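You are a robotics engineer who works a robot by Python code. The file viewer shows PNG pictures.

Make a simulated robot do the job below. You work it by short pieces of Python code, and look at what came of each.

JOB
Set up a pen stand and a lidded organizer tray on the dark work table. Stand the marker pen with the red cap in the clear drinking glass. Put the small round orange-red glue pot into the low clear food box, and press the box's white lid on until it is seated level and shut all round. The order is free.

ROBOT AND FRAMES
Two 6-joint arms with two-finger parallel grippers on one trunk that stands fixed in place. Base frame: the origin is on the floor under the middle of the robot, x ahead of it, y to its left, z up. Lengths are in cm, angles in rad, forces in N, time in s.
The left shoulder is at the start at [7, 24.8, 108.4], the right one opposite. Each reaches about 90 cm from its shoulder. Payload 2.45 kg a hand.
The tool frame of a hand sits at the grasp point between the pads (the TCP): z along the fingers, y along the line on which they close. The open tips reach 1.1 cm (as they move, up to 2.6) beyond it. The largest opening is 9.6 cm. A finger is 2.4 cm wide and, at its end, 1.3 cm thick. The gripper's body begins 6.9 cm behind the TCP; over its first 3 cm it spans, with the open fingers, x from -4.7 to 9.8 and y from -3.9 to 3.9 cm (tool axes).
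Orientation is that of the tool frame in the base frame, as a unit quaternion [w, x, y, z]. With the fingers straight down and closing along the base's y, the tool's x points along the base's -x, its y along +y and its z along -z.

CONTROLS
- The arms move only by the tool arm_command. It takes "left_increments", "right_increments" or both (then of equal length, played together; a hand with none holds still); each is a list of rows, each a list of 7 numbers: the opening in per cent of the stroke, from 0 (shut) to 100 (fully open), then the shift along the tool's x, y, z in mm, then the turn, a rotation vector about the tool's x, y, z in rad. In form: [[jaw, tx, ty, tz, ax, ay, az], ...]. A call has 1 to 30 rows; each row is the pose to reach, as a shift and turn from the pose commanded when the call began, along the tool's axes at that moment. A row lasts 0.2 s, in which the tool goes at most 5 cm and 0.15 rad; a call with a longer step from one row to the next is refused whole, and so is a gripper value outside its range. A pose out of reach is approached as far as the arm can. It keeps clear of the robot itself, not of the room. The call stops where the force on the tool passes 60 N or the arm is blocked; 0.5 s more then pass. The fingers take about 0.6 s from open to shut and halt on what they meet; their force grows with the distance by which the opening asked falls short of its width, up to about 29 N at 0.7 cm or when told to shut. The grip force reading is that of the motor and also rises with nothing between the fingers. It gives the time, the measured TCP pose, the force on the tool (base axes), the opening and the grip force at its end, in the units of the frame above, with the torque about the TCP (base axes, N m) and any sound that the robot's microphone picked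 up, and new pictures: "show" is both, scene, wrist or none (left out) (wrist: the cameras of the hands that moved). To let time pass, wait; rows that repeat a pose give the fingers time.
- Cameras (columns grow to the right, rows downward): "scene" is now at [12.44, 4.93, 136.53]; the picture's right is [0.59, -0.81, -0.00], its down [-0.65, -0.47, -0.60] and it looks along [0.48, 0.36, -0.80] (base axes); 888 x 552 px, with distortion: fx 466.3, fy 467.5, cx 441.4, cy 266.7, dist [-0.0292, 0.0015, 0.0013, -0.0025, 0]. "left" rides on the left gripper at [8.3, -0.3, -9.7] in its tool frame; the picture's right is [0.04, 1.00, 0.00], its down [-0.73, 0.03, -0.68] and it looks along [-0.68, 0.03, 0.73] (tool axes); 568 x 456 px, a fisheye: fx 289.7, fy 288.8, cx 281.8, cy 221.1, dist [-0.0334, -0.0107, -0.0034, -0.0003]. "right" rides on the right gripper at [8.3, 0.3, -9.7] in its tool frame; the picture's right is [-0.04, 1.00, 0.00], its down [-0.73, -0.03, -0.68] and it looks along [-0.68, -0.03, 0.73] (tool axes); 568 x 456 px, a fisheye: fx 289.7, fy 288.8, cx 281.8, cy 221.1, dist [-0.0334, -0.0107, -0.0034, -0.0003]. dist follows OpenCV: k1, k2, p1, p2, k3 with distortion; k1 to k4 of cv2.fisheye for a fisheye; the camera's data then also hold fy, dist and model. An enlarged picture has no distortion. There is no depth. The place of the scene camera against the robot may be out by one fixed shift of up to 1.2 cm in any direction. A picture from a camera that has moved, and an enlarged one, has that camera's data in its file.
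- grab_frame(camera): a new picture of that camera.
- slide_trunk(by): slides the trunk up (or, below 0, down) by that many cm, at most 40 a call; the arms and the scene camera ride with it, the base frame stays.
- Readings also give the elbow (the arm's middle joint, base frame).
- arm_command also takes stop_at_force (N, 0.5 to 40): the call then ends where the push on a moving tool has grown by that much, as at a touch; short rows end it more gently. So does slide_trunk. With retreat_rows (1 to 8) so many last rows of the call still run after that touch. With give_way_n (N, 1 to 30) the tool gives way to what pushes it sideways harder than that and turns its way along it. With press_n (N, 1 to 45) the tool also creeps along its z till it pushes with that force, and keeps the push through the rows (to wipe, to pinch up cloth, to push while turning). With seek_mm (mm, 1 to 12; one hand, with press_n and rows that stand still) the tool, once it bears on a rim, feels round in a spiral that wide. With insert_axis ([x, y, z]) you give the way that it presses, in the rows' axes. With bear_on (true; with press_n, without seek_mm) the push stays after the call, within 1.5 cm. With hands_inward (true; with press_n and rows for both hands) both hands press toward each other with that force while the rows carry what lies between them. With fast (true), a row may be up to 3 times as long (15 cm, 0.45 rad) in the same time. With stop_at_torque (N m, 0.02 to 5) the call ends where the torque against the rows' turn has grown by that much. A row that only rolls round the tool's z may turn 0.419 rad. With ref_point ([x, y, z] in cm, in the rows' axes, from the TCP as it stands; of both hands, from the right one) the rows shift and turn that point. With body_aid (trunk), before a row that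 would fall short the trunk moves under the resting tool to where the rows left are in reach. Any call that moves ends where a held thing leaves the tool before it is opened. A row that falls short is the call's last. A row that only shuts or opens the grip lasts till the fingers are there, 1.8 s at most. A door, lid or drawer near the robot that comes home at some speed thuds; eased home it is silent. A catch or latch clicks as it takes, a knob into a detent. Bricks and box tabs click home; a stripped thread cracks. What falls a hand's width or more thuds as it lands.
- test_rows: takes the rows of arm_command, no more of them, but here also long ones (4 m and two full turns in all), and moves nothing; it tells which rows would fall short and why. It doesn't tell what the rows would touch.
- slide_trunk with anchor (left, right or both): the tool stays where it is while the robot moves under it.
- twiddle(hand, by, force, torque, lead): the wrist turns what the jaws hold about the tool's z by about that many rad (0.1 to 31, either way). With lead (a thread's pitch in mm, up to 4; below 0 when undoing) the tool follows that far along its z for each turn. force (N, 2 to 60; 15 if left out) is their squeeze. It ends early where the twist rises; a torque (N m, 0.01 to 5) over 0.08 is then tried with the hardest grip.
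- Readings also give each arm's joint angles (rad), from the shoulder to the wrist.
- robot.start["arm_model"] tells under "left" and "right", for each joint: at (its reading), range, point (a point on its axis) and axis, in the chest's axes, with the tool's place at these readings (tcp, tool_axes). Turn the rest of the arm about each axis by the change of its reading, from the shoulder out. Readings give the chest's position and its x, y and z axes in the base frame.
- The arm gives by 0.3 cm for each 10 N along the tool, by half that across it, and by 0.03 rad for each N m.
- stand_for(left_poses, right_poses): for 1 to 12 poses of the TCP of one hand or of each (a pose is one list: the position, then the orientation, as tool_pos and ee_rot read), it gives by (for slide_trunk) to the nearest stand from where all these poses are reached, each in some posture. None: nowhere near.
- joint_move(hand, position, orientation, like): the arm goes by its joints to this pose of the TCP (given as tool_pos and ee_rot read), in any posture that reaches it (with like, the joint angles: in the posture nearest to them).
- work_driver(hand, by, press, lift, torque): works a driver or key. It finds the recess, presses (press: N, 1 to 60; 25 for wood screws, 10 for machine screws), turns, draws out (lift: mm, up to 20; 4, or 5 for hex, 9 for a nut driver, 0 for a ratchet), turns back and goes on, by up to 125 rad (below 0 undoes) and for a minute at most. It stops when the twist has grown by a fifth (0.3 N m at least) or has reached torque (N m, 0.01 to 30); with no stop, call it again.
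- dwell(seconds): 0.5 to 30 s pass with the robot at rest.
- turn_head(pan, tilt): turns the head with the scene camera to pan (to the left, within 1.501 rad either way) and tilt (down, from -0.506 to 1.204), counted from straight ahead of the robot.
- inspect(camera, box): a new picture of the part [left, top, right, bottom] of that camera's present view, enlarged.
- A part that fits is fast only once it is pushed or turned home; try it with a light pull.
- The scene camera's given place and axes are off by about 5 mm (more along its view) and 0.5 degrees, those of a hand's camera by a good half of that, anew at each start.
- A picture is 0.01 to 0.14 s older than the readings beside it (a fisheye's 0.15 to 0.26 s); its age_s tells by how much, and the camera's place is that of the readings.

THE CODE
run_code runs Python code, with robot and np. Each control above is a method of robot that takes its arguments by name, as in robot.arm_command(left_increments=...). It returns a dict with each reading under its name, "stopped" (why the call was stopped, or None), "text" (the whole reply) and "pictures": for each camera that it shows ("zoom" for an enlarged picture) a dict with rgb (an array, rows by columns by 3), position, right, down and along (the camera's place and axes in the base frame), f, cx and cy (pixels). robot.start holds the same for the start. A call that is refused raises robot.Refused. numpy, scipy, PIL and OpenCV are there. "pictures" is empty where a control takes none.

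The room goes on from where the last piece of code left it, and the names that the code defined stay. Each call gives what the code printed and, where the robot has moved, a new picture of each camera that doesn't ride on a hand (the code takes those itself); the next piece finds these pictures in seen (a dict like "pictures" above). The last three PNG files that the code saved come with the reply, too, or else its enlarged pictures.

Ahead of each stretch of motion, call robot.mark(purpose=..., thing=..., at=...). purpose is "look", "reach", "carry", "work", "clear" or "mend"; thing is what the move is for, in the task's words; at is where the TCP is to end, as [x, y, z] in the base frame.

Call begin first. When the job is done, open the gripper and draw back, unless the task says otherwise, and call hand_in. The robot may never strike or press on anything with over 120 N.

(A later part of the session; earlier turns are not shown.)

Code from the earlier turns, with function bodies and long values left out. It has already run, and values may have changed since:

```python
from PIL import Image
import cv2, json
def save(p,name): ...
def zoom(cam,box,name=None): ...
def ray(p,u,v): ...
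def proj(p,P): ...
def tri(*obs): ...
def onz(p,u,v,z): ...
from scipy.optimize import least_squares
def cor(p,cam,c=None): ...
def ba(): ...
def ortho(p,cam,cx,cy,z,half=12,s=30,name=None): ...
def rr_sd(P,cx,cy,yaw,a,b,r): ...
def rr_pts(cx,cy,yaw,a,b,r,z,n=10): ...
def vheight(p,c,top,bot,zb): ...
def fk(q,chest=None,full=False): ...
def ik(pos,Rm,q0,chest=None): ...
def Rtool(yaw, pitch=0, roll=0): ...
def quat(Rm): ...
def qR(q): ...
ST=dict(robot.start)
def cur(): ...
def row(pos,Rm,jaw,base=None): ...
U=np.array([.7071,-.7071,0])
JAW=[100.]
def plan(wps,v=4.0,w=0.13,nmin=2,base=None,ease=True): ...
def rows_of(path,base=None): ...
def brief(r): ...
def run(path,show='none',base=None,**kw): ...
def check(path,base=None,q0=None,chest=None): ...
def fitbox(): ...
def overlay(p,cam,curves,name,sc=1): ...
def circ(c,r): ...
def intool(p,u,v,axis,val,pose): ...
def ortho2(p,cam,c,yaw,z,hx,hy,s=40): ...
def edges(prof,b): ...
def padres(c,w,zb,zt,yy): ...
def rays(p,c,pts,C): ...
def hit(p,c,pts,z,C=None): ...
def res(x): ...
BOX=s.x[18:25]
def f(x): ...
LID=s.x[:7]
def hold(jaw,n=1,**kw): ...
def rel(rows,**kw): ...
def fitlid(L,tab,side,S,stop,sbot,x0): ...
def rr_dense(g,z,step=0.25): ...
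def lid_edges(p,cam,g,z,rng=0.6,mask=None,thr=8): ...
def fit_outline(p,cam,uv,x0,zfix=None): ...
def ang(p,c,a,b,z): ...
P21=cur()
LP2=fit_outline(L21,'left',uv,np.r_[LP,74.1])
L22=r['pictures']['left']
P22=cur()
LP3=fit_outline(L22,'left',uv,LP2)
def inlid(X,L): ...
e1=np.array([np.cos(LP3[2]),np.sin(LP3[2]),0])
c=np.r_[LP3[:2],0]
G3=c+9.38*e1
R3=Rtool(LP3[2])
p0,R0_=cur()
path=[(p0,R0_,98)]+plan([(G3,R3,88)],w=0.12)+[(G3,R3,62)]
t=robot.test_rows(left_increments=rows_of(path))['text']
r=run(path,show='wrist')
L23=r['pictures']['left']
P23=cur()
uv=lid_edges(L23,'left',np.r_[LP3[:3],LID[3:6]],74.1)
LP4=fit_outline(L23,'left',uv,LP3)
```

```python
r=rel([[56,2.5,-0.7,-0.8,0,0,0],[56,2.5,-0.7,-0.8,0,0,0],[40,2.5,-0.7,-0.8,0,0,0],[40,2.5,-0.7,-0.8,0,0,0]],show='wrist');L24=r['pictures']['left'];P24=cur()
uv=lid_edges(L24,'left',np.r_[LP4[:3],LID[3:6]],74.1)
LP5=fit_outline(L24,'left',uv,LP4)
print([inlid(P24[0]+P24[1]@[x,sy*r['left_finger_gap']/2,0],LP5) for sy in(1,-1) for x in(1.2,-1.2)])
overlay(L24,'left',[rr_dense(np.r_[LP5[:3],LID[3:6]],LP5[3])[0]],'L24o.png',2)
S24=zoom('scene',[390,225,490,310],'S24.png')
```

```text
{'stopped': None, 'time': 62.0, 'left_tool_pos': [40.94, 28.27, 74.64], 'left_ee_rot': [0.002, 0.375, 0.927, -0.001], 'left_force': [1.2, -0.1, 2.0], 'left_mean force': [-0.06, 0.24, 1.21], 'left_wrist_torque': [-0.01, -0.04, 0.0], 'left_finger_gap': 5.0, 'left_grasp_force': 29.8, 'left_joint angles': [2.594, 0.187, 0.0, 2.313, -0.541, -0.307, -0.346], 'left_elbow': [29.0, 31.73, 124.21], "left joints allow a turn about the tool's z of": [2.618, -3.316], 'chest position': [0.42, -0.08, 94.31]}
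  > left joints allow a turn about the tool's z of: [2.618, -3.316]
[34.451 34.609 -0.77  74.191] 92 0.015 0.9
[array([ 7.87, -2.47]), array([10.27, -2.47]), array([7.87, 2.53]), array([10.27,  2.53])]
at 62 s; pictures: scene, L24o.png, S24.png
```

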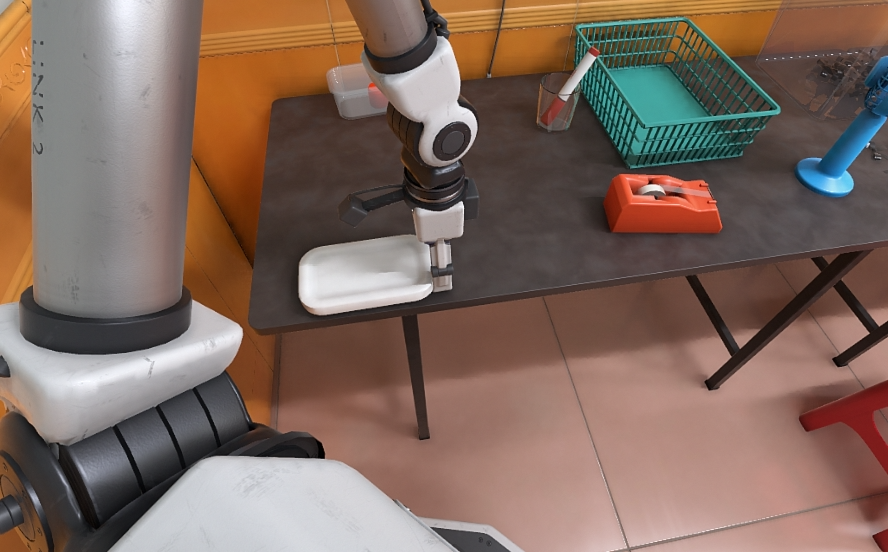

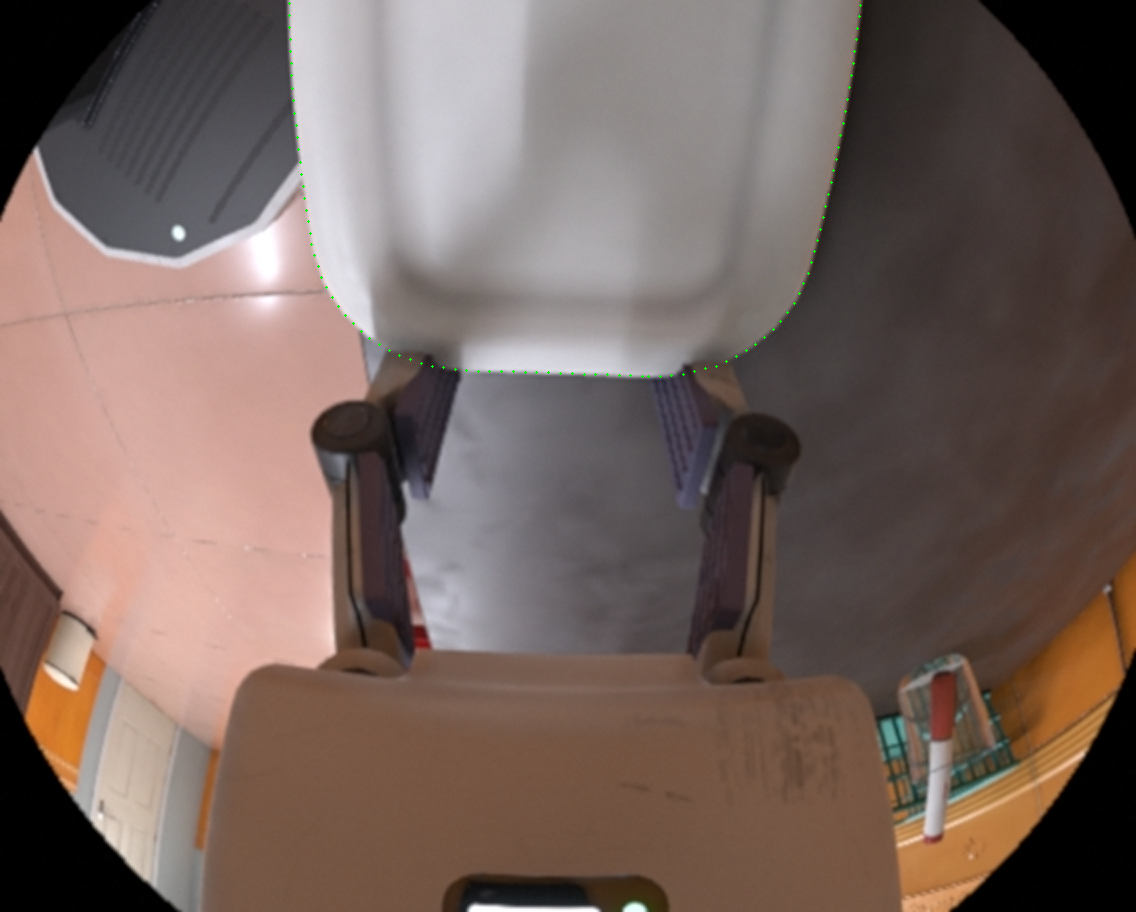

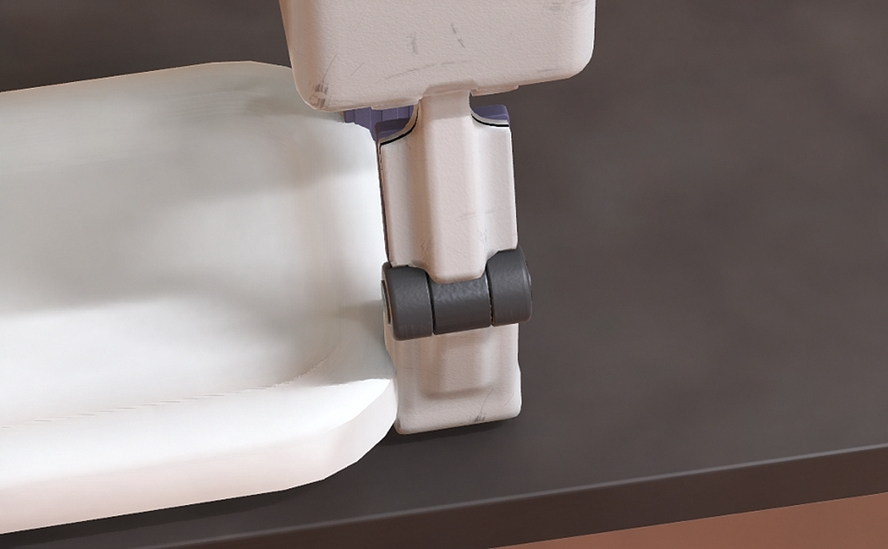

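```python
ub=np.array([np.cos(BOX[2]),np.sin(BOX[2]),0]);nb=np.array([-ub[1],ub[0],0])
TB=np.r_[BOX[:2],78.8]-9.15*ub
robot.mark(purpose='carry',thing='white lid onto the food box',at=list(TB))
p0,R0_=cur();yg=np.arctan2(-R0_[1,0],-R0_[0,0])
path=plan([(p0+[0.3,0.3,1.5],R0_,40),(p0+[2,2,3.5],Rtool(yg+0.05),40)],v=1.5);path+=path[-1:]
r=run(path,show='wrist');L25=r['pictures']['left'];P25=cur()
cT=P24[1].T@(np.r_[LP5[:2],LP5[3]]-P24[0]);print(cT)
g0=P25[0]+P25[1]@cT
uv=lid_edges(L25,'left',np.r_[g0[:2],yg+.05,LID[3:6]],g0[2])
LP6=fit_outline(L25,'left',uv,np.r_[g0[:2],yg+.05,g0[2]]);print(P25[1].T@(LP6[[0,1,3]]-P25[0]))
overlay(L25,'left',[rr_dense(np.r_[g0[:2],yg+.05,LID[3:6]],g0[2])[0]],'L25o.png',2)
S25=zoom('scene',[290,195,480,315]);overlay(S25,'scene',[rr_dense(np.r_[g0[:2],yg+.05,LID[3:6]],g0[2])[0]],'S25.png')
```

```text
{'stopped': None, 'time': 63.6, 'left_tool_pos': [43.12, 30.34, 78.21], 'left_ee_rot': [-0.004, 0.35, 0.937, 0.001], 'left_force': [-0.9, 0.1, 0.4], 'left_wrist_torque': [-0.02, -0.01, 0.0], 'left_finger_gap': 5.0, 'left_grasp_force': 29.0, 'left_joint angles': [2.667, 0.257, 0.0, 2.218, -0.51, -0.492, -0.377], 'left_elbow': [26.21, 34.42, 125.35], "left joints allow a turn about the tool's z of": [2.618, -3.316], 'chest position': [0.44, -0.08, 94.3]}
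  > left joints allow a turn about the tool's z of: [2.618, -3.316]
[9.07281346 0.04463322 0.40805393]
[36.252 36.311 -0.72  77.773] 95 0.018 0.91
[9.09670647e+00 6.67218819e-03 5.11144285e-01]
at 64 s; pictures: scene, L25o.png, S25.png
```

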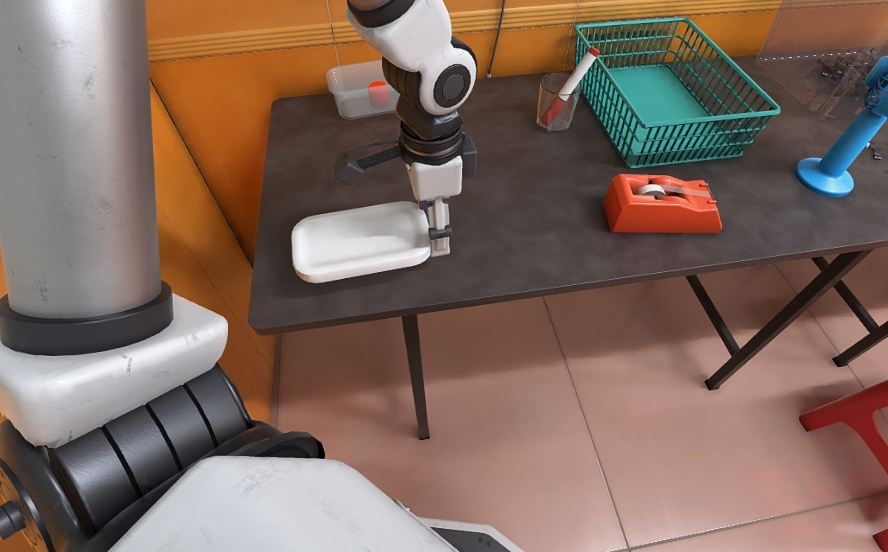

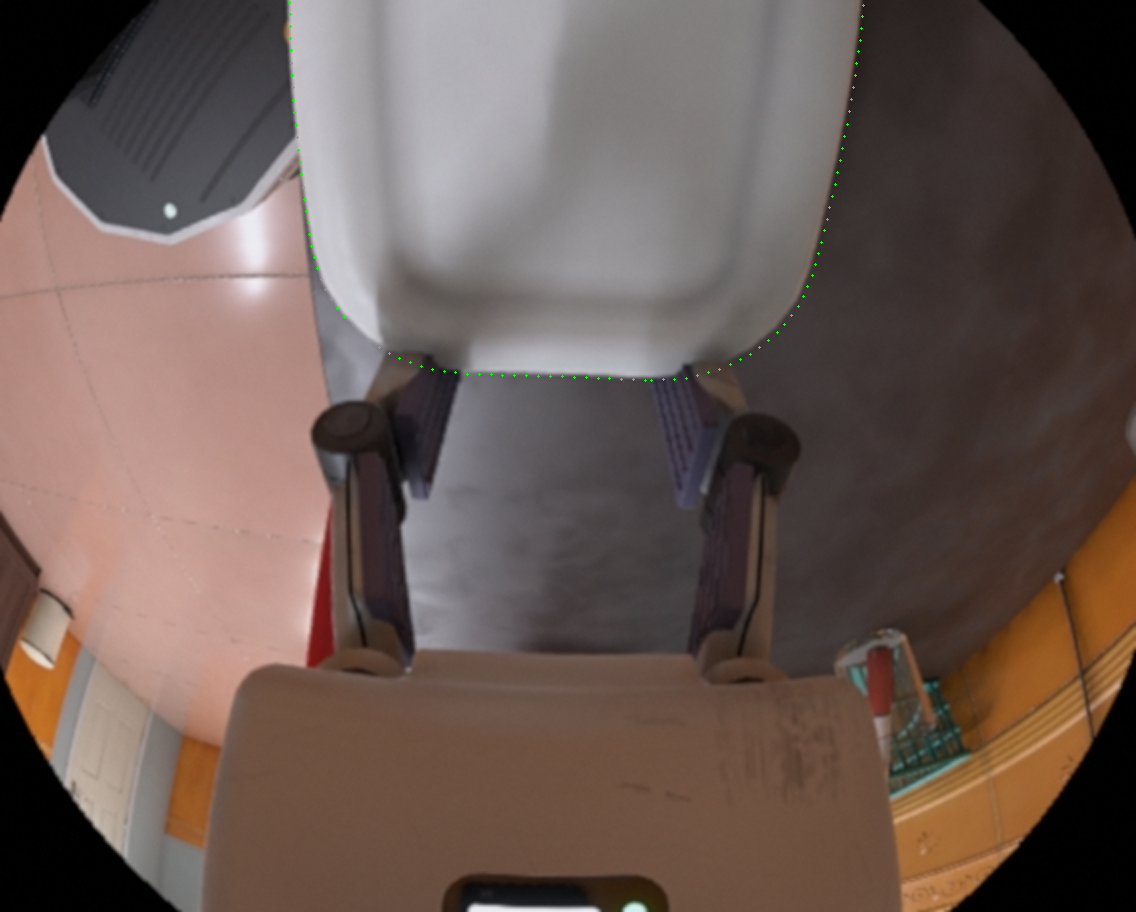

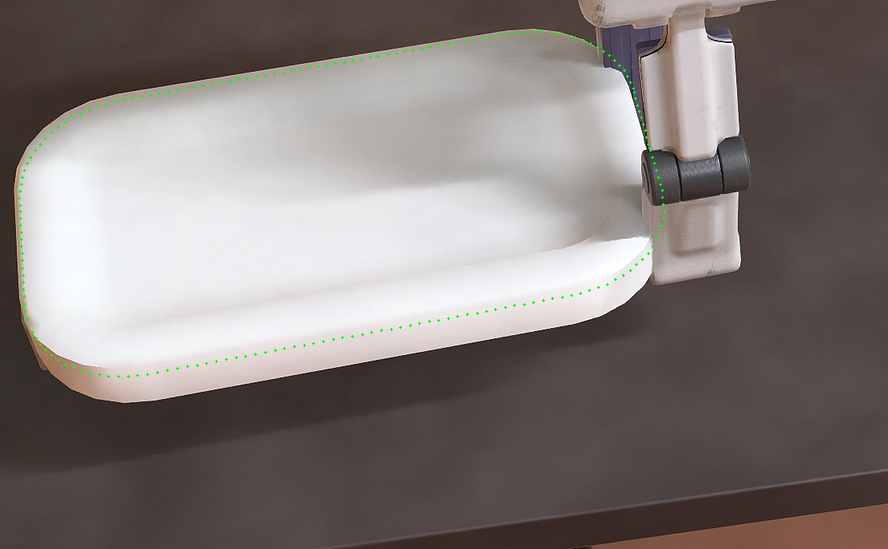

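```python
p0,R0_=cur();y0=np.arctan2(-R0_[1,0],-R0_[0,0]);yb=BOX[2]+np.pi
V=TB-11.5*nb+3*ub;V[2]=82.0
wps=[]
for t in(0.25,0.5,0.75,1.0):
    p=p0*(1-t)+V*t+np.array([2.5,0,0])*np.sin(np.pi*t);p[2]=p0[2]+(V[2]-p0[2])*t
    wps.append((p,Rtool(y0*(1-t)+yb*t),40))
path=plan(wps,w=0.135);path+=path[-1:]
t=robot.test_rows(left_increments=rows_of(path))['text'];print(len(path),t)
q=ST['left_joint angles']
for a in path[::3]:
    q,e=ik(a[0],a[1],q,ST['chest position']);el=fk(q,ST['chest position'],True)[2][3];print(a[0].round(1),q.round(2),round(e,2),(el@U).round(1),(a[0]+a[1]@[18,0,0]).round(1))
assert t.startswith('every')
r=run(path,show='wrist');L26=r['pictures']['left'];P26=cur()
overlay(L26,'left',[rr_dense(BOX[:6],BOX[6],0.5)[0]],'L26o.png',2)
S26=zoom('scene',[290,30,450,150],'S26.png')
```

```text
27 left hand would fall short: row 25, 26, 27 (row 25: joint 6 at its end (1 is at the shoulder); short by 0.3 cm and 0.89 rad; another posture of the arm reaches the last pose; with body_aid the robot looks for a place from which the rows are in reach)
[43.3 30.6 78.2] [ 2.66  0.27  0.    2.2  -0.51 -0.51 -0.35] 0.0 -5.6 [29.4 42.  78.4]
[45.4 33.3 78.7] [ 2.64  0.36  0.    2.11 -0.58 -0.59 -0.  ] 0.0 -8.0 [28.3 39.1 78.8]
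[47.4 36.3 79.2] [ 2.63  0.44  0.    2.01 -0.63 -0.68  0.36] 0.0 -10.2 [29.5 35.  79.2]
[49.3 39.4 79.6] [ 2.61  0.5   0.    1.9  -0.65 -0.76  0.7 ] 0.0 -11.7 [33.3 31.2 79.6]
[50.8 42.4 80.1] [ 2.59  0.56  0.    1.8  -0.66 -0.83  1.04] 0.0 -13.0 [39.2 28.6 80.1]
[51.9 45.5 80.6] [ 2.58  0.61  0.    1.71 -0.67 -0.9   1.37] 0.0 -14.3 [46.6 28.2 80.6]
[52.7 48.5 81.1] [ 2.57  0.65  0.    1.62 -0.67 -0.96  1.71] 0.0 -15.4 [54.5 30.6 81.1]
[53.2 51.5 81.5] [ 2.55  0.69  0.    1.53 -0.68 -1.01  2.04] 0.0 -16.4 [61.8 35.8 81.5]
[53.5 54.3 82. ] [ 2.54  0.73  0.    1.45 -0.68 -1.06  2.34] 0.0 -17.2 [67.1 42.5 82. ]
Traceback (most recent call last):
  File "code59", line 13, in <module>
    assert t.startswith('every')
           ~~~~~~~~~~~~^^^^^^^^^
AssertionError
at 64 s; pictures: scene
```

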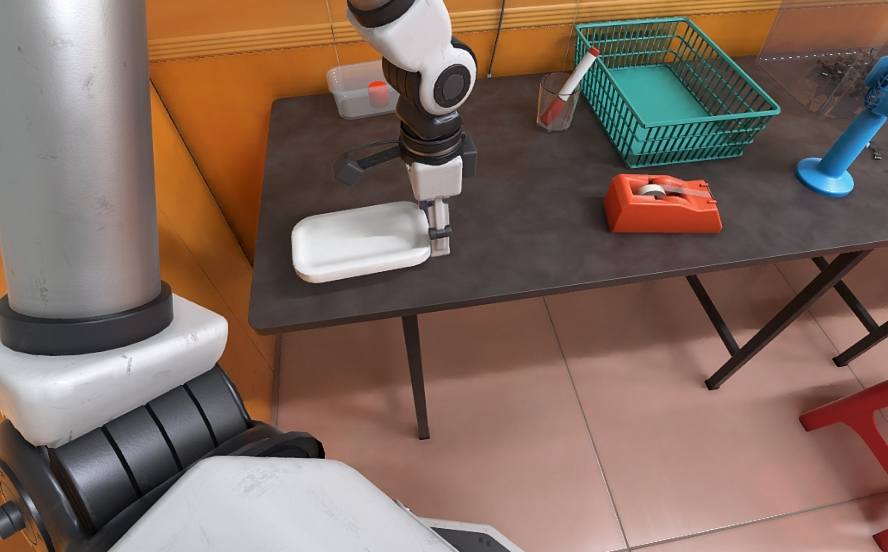

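```python
def rows_of(path,base=None):
    rows=[row(*a,base=base) for a in path];prev=np.zeros(3)
    for r_ in rows:
        v=np.array(r_[4:]);n=np.linalg.norm(v)
        if n>1:
            alt=v*(n-2*np.pi)/n
            if np.linalg.norm(alt-prev)<np.linalg.norm(v-prev): v=alt
        r_[4:]=list(map(float,v));prev=v
    return rows
t=robot.test_rows(left_increments=rows_of(path))['text'];print(len(path),t)
assert t.startswith('every')
r=run(path,show='wrist');L26=r['pictures']['left'];P26=cur()
overlay(L26,'left',[rr_dense(BOX[:6],BOX[6],0.5)[0]],'L26o.png',2)
S26=zoom('scene',[290,30,450,150],'S26.png')
```

```text
27 every row is in reach
{'stopped': None, 'time': 69.9, 'left_tool_pos': [53.54, 54.4, 81.98], 'left_ee_rot': [0.0, 0.943, -0.333, 0.001], 'left_force': [-0.2, 0.3, 0.6], 'left_wrist_torque': [0.0, 0.03, -0.02], 'left_finger_gap': 5.0, 'left_grasp_force': 29.2, 'left_joint angles': [2.557, 0.735, 0.0, 1.466, -0.693, -1.061, 2.384], 'left_elbow': [24.76, 50.31, 116.03], "left joints allow a turn about the tool's z of": [5.236, -0.524], 'chest position': [0.43, 0.24, 94.41]}
  > left joints allow a turn about the tool's z of: [5.236, -0.524]
at 70 s; pictures: scene, L26o.png, S26.png
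```

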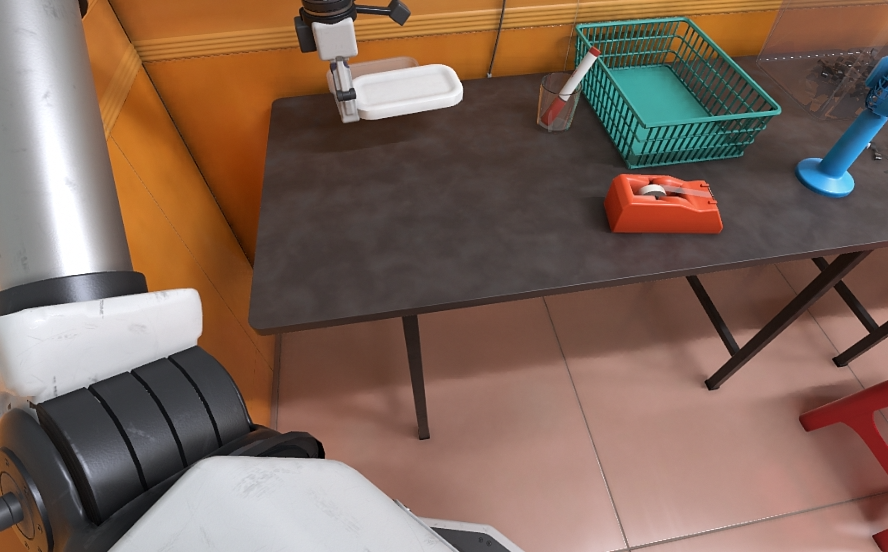

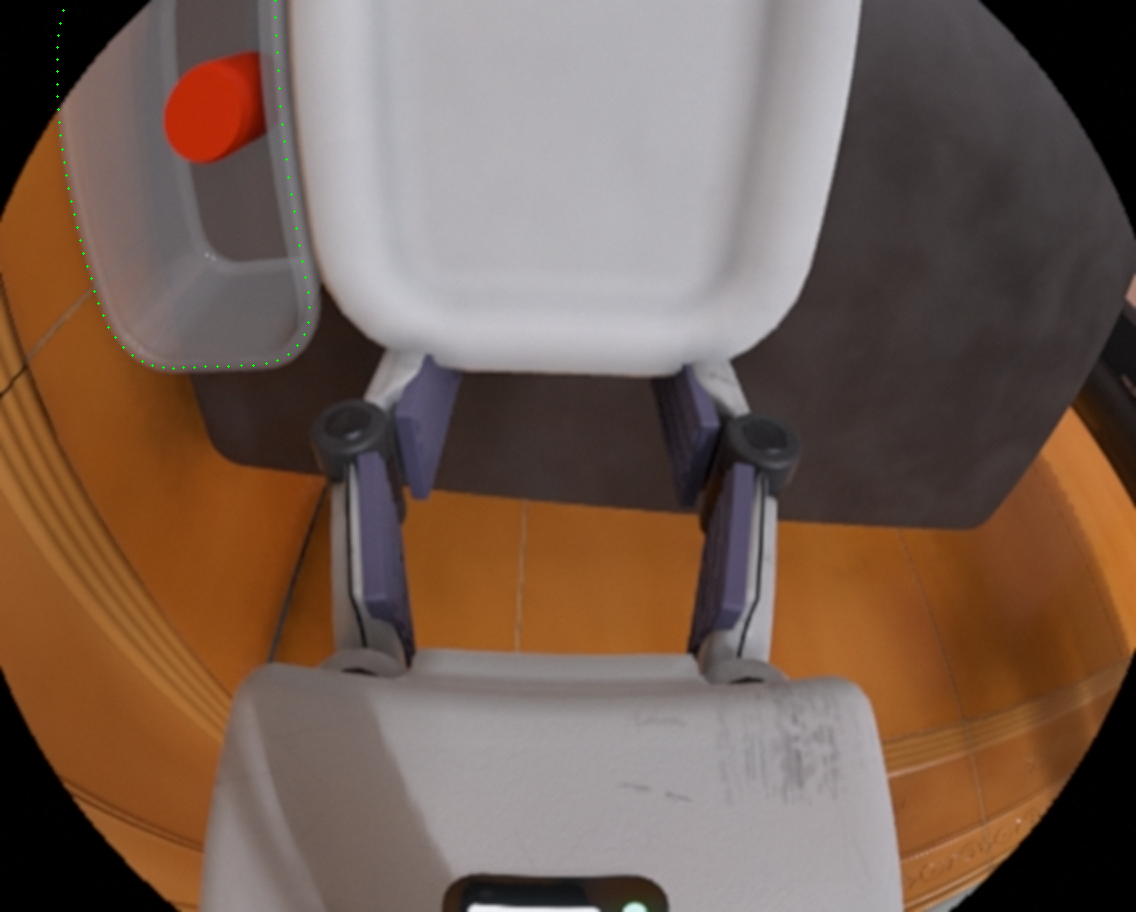

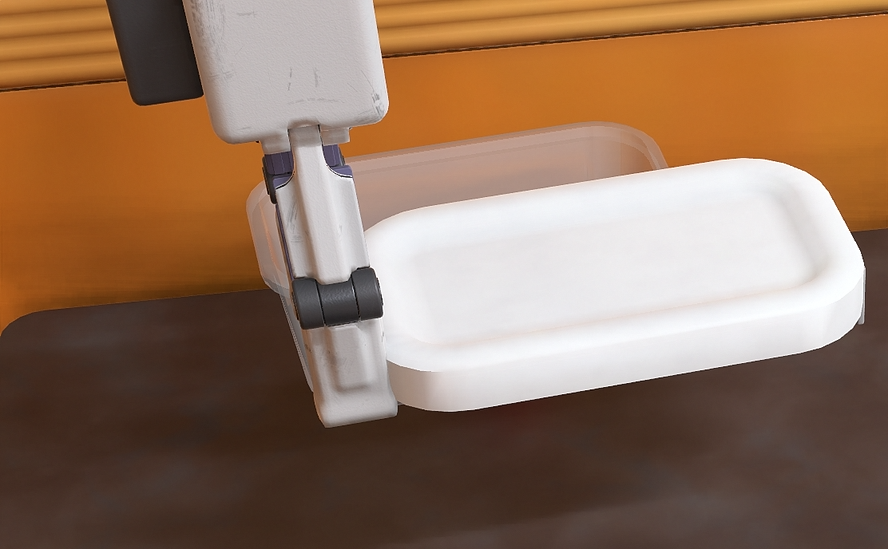

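```python
g0=P26[0]+P26[1]@cT
uv=lid_edges(L26,'left',np.r_[g0[:2],yb,LID[3:6]],g0[2],rng=0.3)
LP7=fit_outline(L26,'left',uv,np.r_[g0[:2],yb,g0[2]]);print(P26[1].T@(LP7[[0,1,3]]-P26[0]))
im,a,b=ortho2(L26,'left',BOX[:2],BOX[2],BOX[6],10,6,55)
for X in rr_dense(np.r_[0,0,0,BOX[3:6]],0,0.5)[0]: cv2.circle(im,(int((X[0]+10)*55),int((6-X[1])*55)),1,(0,255,0),-1)
Image.fromarray(im).save('o.png')
Bz=zoom('left',[45,85,160,190],'Bz.png');print({k:v for k,v in Bz.items() if k in('f','cx','cy')})
overlay(S26,'scene',[rr_dense(np.r_[LP7[:3],LID[3:6]],LP7[3])[0],rr_dense(BOX[:6],BOX[6],0.5)[0]],'S26o.png')
```

```text
[60.546 48.816  2.457 81.492] 93 0.015 0.92
[ 8.95799678 -0.05377417  0.50516333]
{'f': 656.0, 'cx': 864.8, 'cy': 571.1}
at 70 s; pictures: o.png, Bz.png, S26o.png
```

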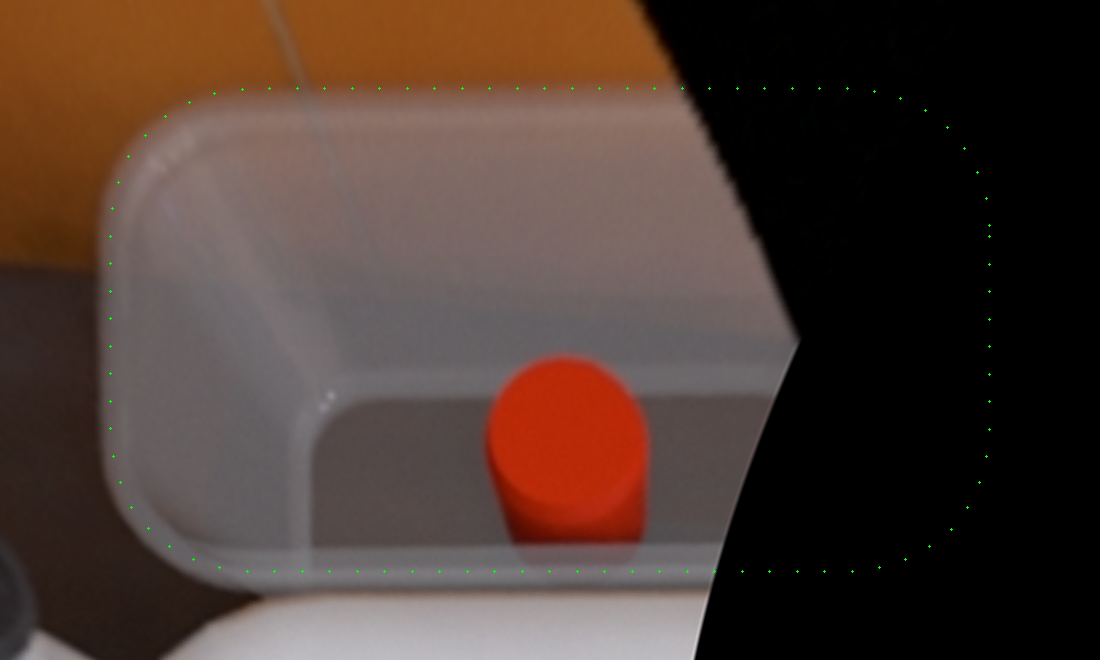

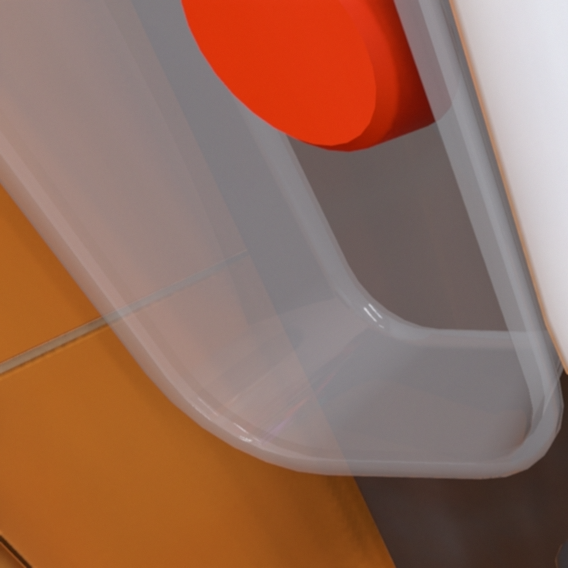

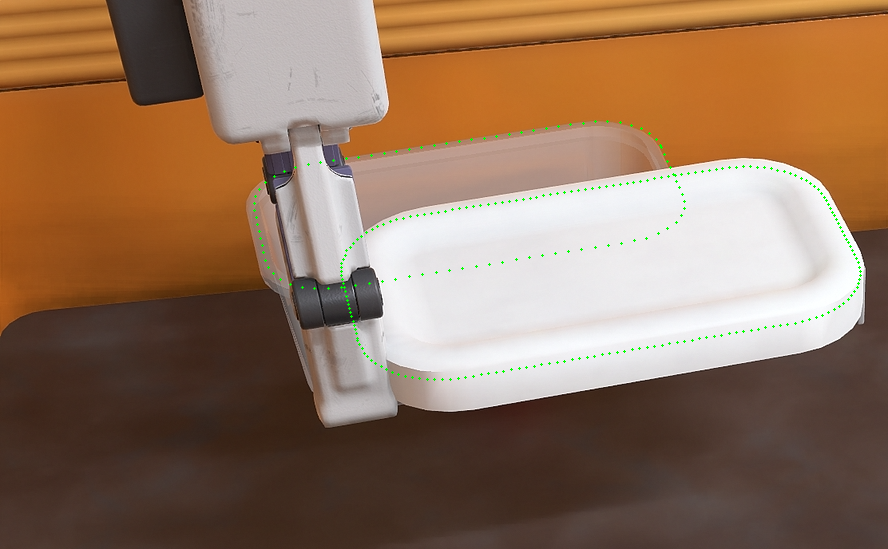

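```python
def intool_s(p,u,v,axis,val,pose):
    o,d_=ray(cor(p,'scene'),u,v);o=pose[1].T@(o-pose[0]);d_=pose[1].T@d_;return (o+d_*(val-o[axis])/d_[axis]).round(2)
print('finger',[intool_s(S26,u,v,1,3.7,P26) for u,v in[(324,427),(397,416)]],'knuckle',[intool_s(S26,u,v,1,3.7,P26) for u,v in[(294,304),(382,291)]])
print('tab',intool_s(S26,863,323,1,2.5,P26),intool_s(S26,865,268,1,2.5,P26),'skirt',[intool_s(S26,u,v,1,4.9,P26) for u,v in[(450,411),(630,381),(805,353)]])
print('finger',[intool_s(S25,u,v,1,-3.7,P25) for u,v in[(653,283),(740,270)]])
print('tab',intool_s(S25,42,370,1,-2.5,P25),'skirt',[intool_s(S25,u,v,1,-4.9,P25) for u,v in[(155,401),(575,325)]])
Lz=zoom('left',[190,140,370,230],'Lz.png')
print([intool(Lz,u,v,2,0.5,P26) for u,v in[(284,200),(284,250),(284,300)]])
Sz=zoom('scene',[330,60,470,130],'Sz.png');print({k:v for k,v in Sz.items() if k in('f','cx','cy')})
```

```text
finger [array([-1.27,  3.7 ,  2.22]), array([1.15, 3.7 , 2.28])] knuckle [array([-1.37,  3.7 , -2.32]), array([ 1.38,  3.7 , -2.27])]
tab [17.58  2.5   2.62] [17.6   2.5   0.53] skirt [array([2.8 , 4.9 , 1.59]), array([8.81, 4.9 , 1.64]), array([14.81,  4.9 ,  1.72])]
finger [array([ 1.22, -3.7 ,  2.02]), array([-1.22, -3.7 ,  2.16])]
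tab [17.67 -2.5   2.47] skirt [array([14.67, -4.9 ,  1.57]), array([ 3.59, -4.9 ,  1.66])]
[array([ 1.92, -0.11,  0.5 ]), array([ 1.15, -0.08,  0.5 ]), array([ 0.31, -0.05,  0.5 ])]
{'f': 2938.5, 'cx': 705.0, 'cy': 1360.7}
at 70 s; pictures: Lz.png, Sz.png
```

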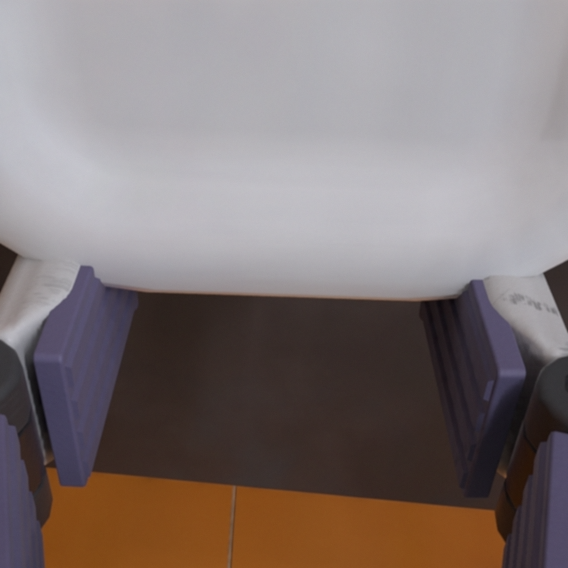

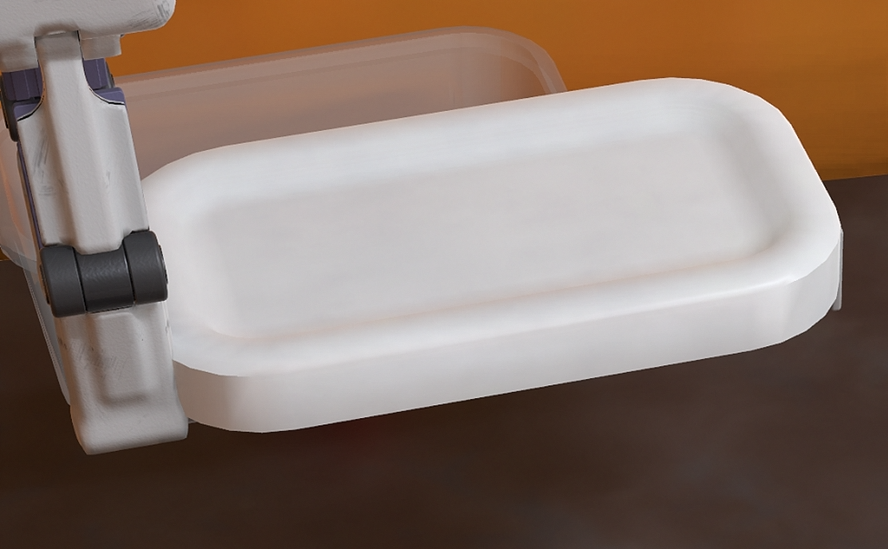

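```python
BC=np.r_[BOX[:2],0]-0.19*ub-0.05*nb
p0,R0_=cur();dlt=BC-np.r_[LP7[:2],0]+0.03*ub;T1=p0+dlt;T1[2]=81.0;print(T1)
path=plan([(p0+0.7*dlt+[0,0,-0.2],R0_,40),(T1,R0_,40)],v=2.5);path+=path[-1:]
t=robot.test_rows(left_increments=rows_of(path))['text'];print(len(path),t)
assert t.startswith('every')
r=run(path,show='wrist');L27=r['pictures']['left'];P27=cur()
save(L27,'L27.png')
S27=zoom('scene',[310,35,435,125],'S27.png');print({k:v for k,v in S27.items() if k in('f','cx','cy')})
print(proj(cor(robot.grab_frame(camera='right')['pictures']['right'],'right'),np.r_[BC[:2],78]))
```

```text
[58.32417768 65.20695802 81.        ]
8 every row is in reach
{'stopped': None, 'time': 71.8, 'left_tool_pos': [58.46, 65.22, 81.09], 'left_ee_rot': [0.0, 0.943, -0.333, 0.001], 'left_force': [0.7, 0.9, -0.4], 'left_wrist_torque': [0.03, 0.06, 0.0], 'left_finger_gap': 5.0, 'left_grasp_force': 28.9, 'left_joint angles': [2.197, 0.721, 0.0, 0.817, -0.414, -1.274, 1.97], 'left_elbow': [31.68, 49.43, 108.24], "left joints allow a turn about the tool's z of": [4.887, -1.047], 'chest position': [0.45, 0.27, 94.41]}
  > left joints allow a turn about the tool's z of: [4.887, -1.047]
{'f': 2795.9, 'cx': 858.8, 'cy': 1399.9}
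[[627.70663549 174.58365097]]
at 72 s; pictures: scene, L27.png, S27.png
```

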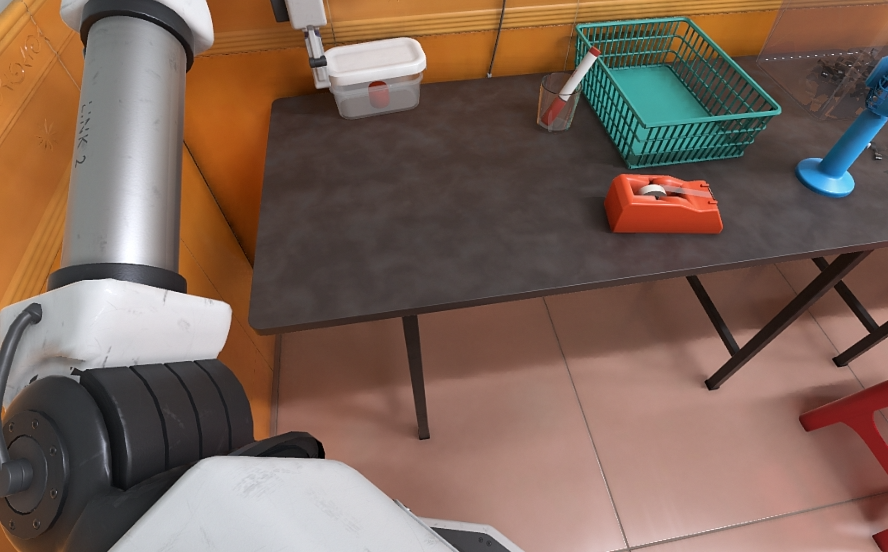

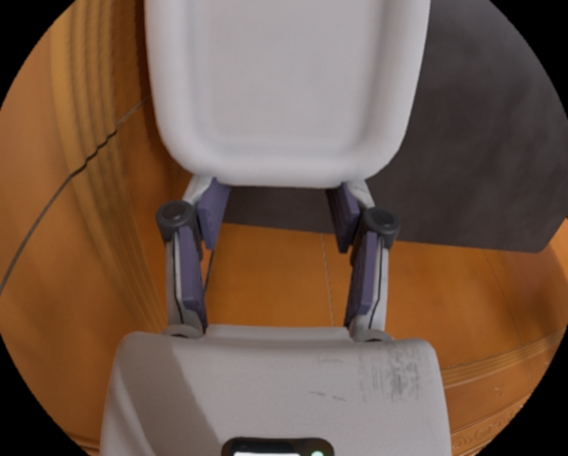

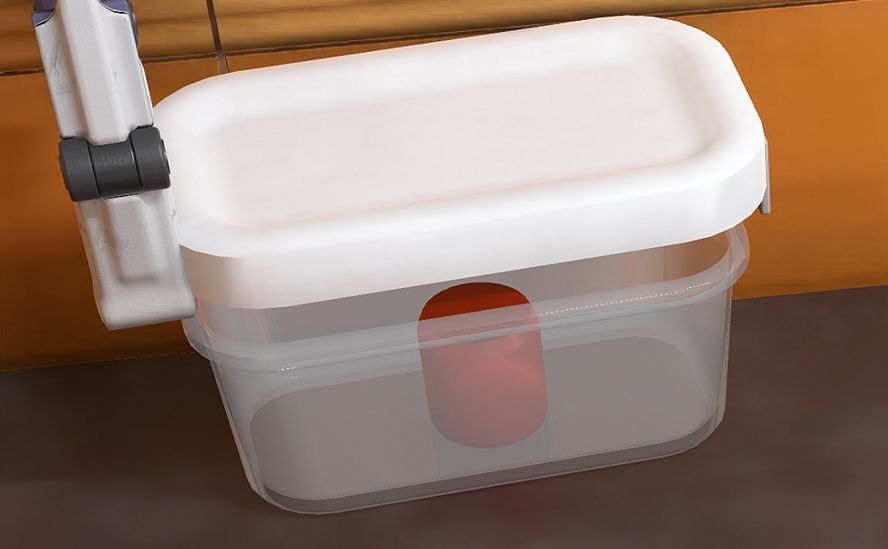

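```python
lb=[(197,297),(220,305),(245,308),(275,307),(500,271),(680,243),(708,237),(733,227),(751,214),(762,198)]
bb=[(183,330),(190,345),(206,358),(232,368),(262,372),(500,337),(690,306),(720,294),(739,279),(748,260)]
def inbox(X): d_=np.r_[X[:2],0]-BC;return np.array([d_@ub,d_@nb]).round(2)
for pts,z,g in((lb,79.1,LID[3:6]),(lb,79.4,LID[3:6]),(bb,77.45,BOX[3:6])):
    s=least_squares(lambda x:rr_sd(hit(S27,'scene',pts,z)[0],*x,*g),BOX[:3]);print(inbox(s.x),s.x[2].round(3),s.fun.round(2))
    s=least_squares(lambda x:rr_sd(hit(S27,'scene',pts,z)[0],*x,*g[1:]),np.r_[BOX[:3],g[0]]);print('   ',inbox(s.x),s.x[2:].round(3))
print('by reading',inbox(P27[0]+P27[1]@[8.93,-0.05,0.5]))
a=zoom('scene',[385,45,445,100],'a.png');b_=zoom('scene',[305,65,365,115],'b.png')
```

```text
[0.32 0.84] -0.678 [-0.01  0.02  0.01 -0.   -0.03 -0.    0.    0.02  0.01 -0.01]
    [0.32 0.84] [-0.679  8.543]
[0.25 0.36] -0.68 [-0.04  0.01  0.01  0.02 -0.01  0.01  0.01  0.01 -0.   -0.03]
    [0.26 0.34] [-0.679  8.494]
[-0.02 -0.15] -0.69 [ 0.08  0.03 -0.01 -0.02  0.01  0.01 -0.03 -0.02  0.03  0.09]
    [-0.   -0.12] [-0.689  8.054]
by reading [0.1  0.09]
at 72 s; pictures: a.png, b.png
```

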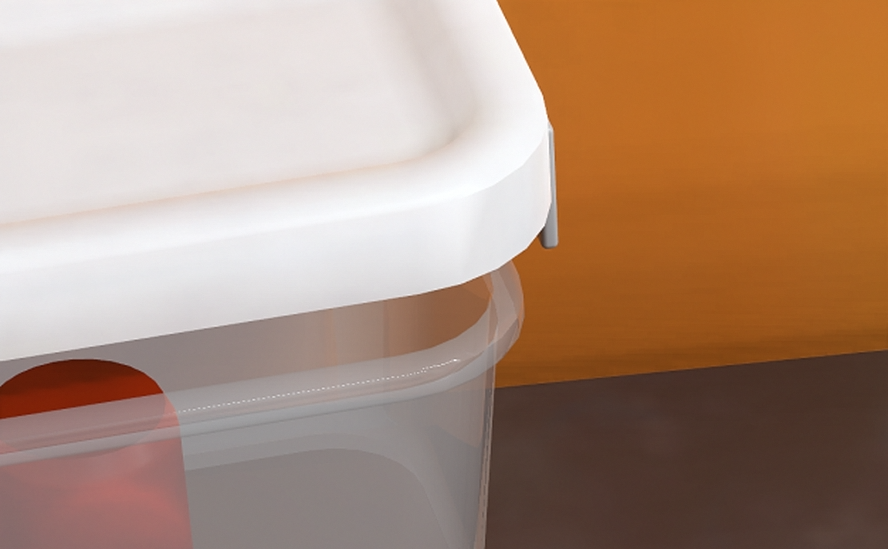

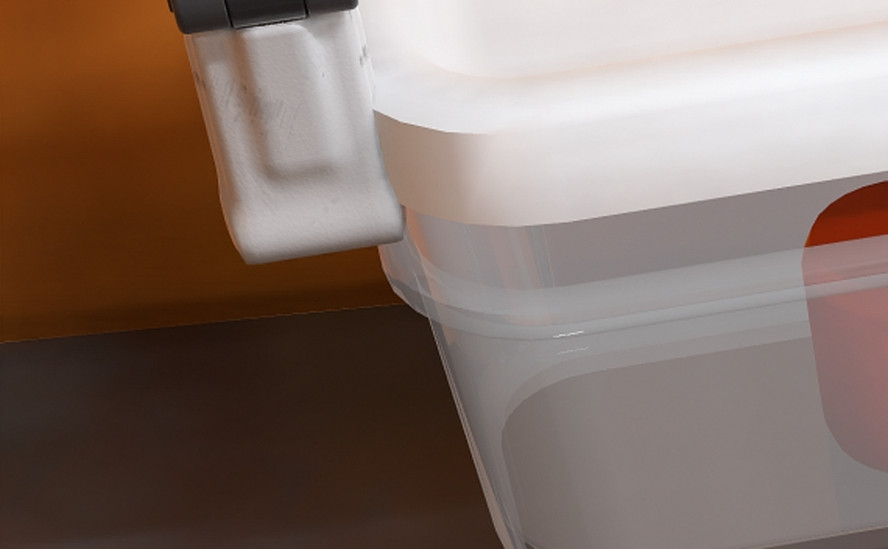

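```python
p0,R0_=cur();y0=np.arctan2(-R0_[1,0],-R0_[0,0]);R4=Rtool(y0-0.005)
T2=p0-0.17*ub-0.08*nb
path=[(np.r_[T2[:2],z],R4,40) for z in np.arange(80.8,77.9,-0.2)]
r=run(path,stop_at_force=2,show='wrist');L28=r['pictures']['left'];P28=cur();save(L28,'L28.png')
print('by reading',inbox(P28[0]+P28[1]@[8.93,-0.05,0.5]))
S28=zoom('scene',[310,35,435,125],'S28.png')
```

```text
{'stopped': "stopped in row 8 (left hand): the force on the tool changed by as much as was asked; the commanded pose now lies on the row's line, as far along as the tool got", 'time': 74.0, 'left_tool_pos': [58.12, 65.29, 79.67], 'left_ee_rot': [0.002, 0.941, -0.337, 0.001], 'left_force': [-0.5, 0.4, -0.4], 'left_wrist_torque': [0.03, 0.02, 0.01], 'left_finger_gap': 5.0, 'left_grasp_force': 29.0, 'left_joint angles': [2.196, 0.733, 0.0, 0.853, -0.424, -1.237, 1.969], 'left_elbow': [31.32, 50.26, 108.09], "left joints allow a turn about the tool's z of": [4.887, -1.047], 'chest position': [0.45, 0.27, 94.41]}
  > left joints allow a turn about the tool's z of: [4.887, -1.047]
  > stopped in row 8 (left hand): the force on the tool changed by as much as was asked; the commanded pose now lies on the row's line, as far along as the tool got
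by reading [-0.21 -0.15]
at 74 s; pictures: scene, L28.png, S28.png
```

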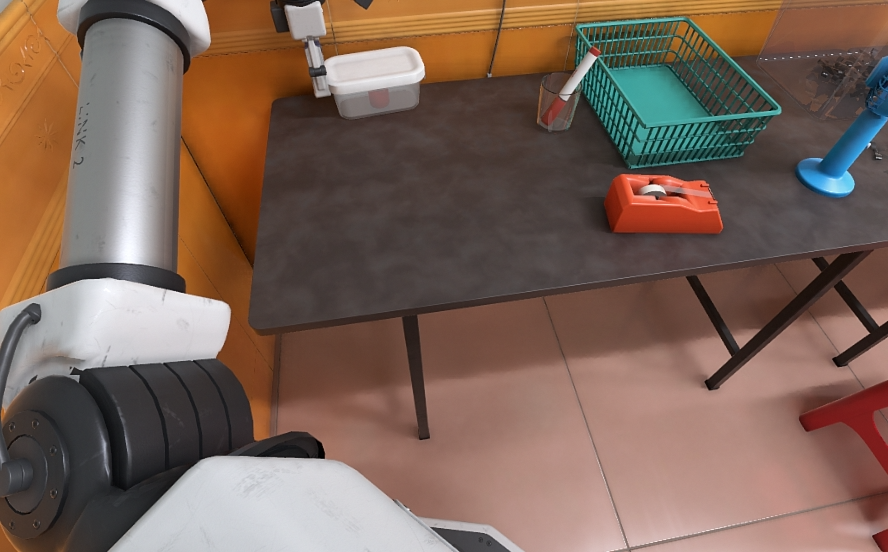

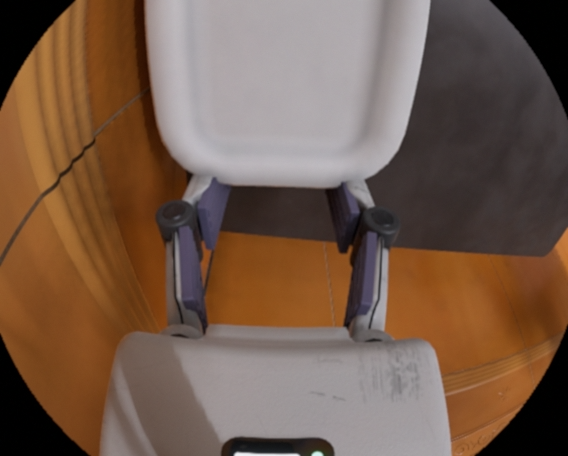

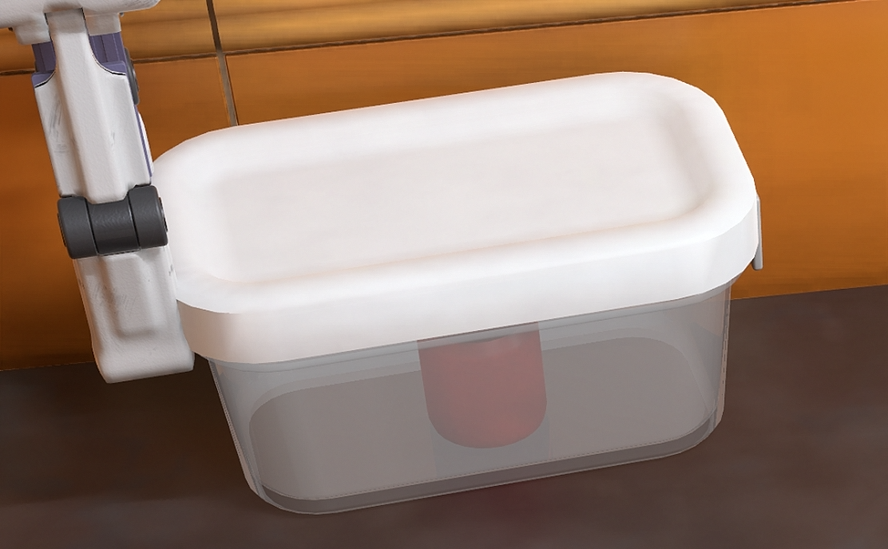

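```python
a=zoom('scene',[385,45,445,100],'a.png');b_=zoom('scene',[305,65,365,115],'b.png')
lb2=[(193,352),(215,360),(240,363),(270,362),(500,326),(675,299),(703,293),(727,283),(745,270),(755,254)]
for z in(77.65,77.95,78.15):
    s=least_squares(lambda x:rr_sd(hit(S28,'scene',lb2,z)[0],*x,*LID[3:6]),BOX[:3]);print(z,inbox(s.x),s.x[2].round(3),s.fun.round(2))
print(np.abs(L28['rgb'][:180,160:410].astype(int)-L27['rgb'][:180,160:410]).mean())
g0=P28[0]+P28[1]@cT
uv=lid_edges(L28,'left',np.r_[g0[:2],yb,LID[3:6]],g0[2],rng=0.3)
LP8=fit_outline(L28,'left',uv,np.r_[g0[:2],yb,g0[2]]);print(P28[1].T@(LP8[[0,1,3]]-P28[0]),inbox(LP8))
```

```text
77.65 [-0.03  0.53] -0.687 [ 0.02  0.04  0.   -0.03 -0.04 -0.02  0.    0.02  0.03  0.  ]
77.95 [-0.1   0.06] -0.688 [-0.01  0.02  0.01 -0.01 -0.03 -0.01  0.01  0.02  0.02 -0.02]
78.15 [-0.14 -0.25] -0.689 [-0.03  0.01  0.01  0.01 -0.01 -0.01  0.01  0.02  0.01 -0.04]
4.8059259259259255
[65.127 59.732  2.451 79.286] 93 0.017 0.92
[ 8.94083319 -0.154778    0.41242854] [-0.2  -0.04]
at 74 s; pictures: a.png, b.png
```

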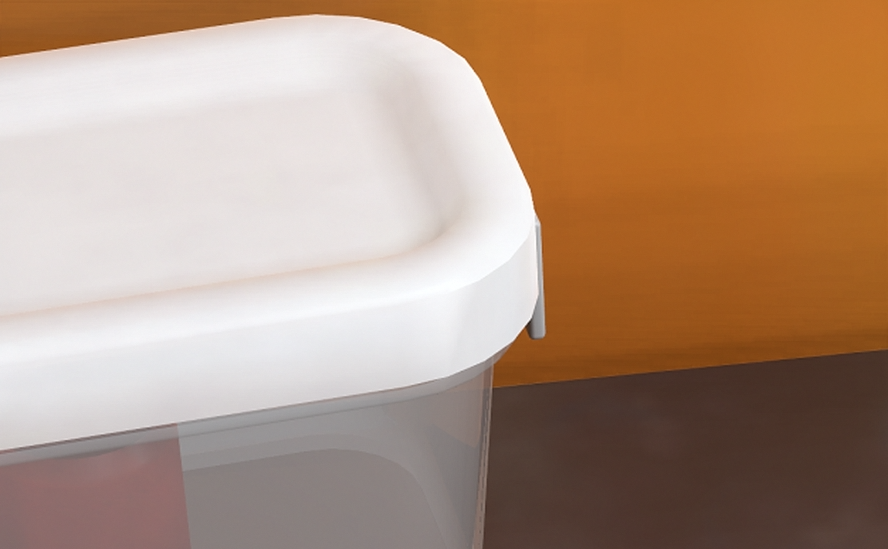

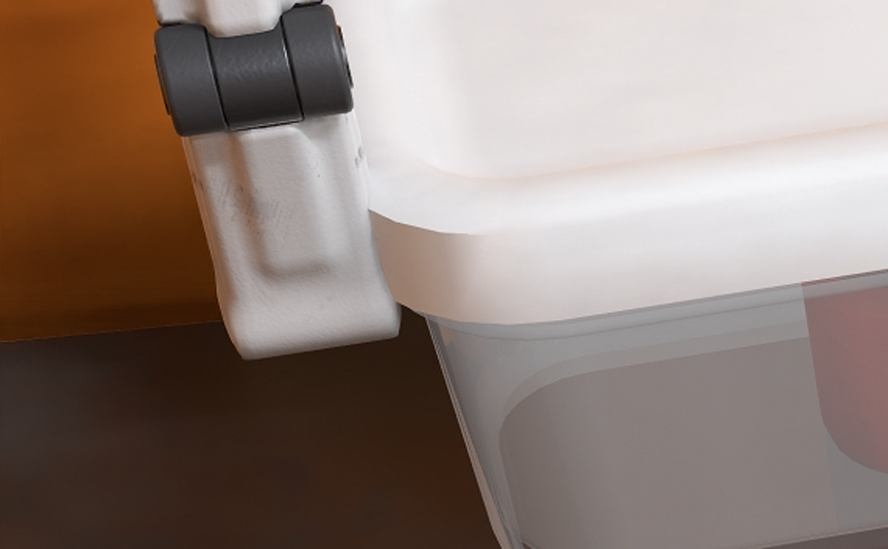

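```python
r=rel([[40,0,0,1.3,0,0,0]]+[[40,0,0,2.6,0,0,0]]*3,show='wrist');L29=r['pictures']['left'];P29=cur()
print('tool F',P29[1].T@r['left_mean force'],'T',P29[1].T@r['left_wrist_torque'])
S29=zoom('scene',[310,35,435,125],'S29.png')
```

```text
{'stopped': None, 'time': 74.9, 'left_tool_pos': [58.07, 65.33, 79.69], 'left_ee_rot': [0.0, 0.941, -0.337, 0.003], 'left_force': [-0.4, 0.1, 3.3], 'left_mean force': [-0.22, 0.13, 2.63], 'left_wrist_torque': [0.05, -0.14, 0.0], 'left_finger_gap': 5.0, 'left_grasp_force': 28.8, 'left_joint angles': [2.199, 0.735, 0.0, 0.86, -0.428, -1.227, 1.972], 'left_elbow': [31.28, 50.09, 108.38], "left joints allow a turn about the tool's z of": [4.887, -1.047], 'chest position': [0.42, 0.24, 94.42]}
  > left joints allow a turn about the tool's z of: [4.887, -1.047]
tool F [-0.23764372  0.03389579 -2.63145901] T [0.12750789 0.07642916 0.00056591]
at 75 s; pictures: scene, S29.png
```

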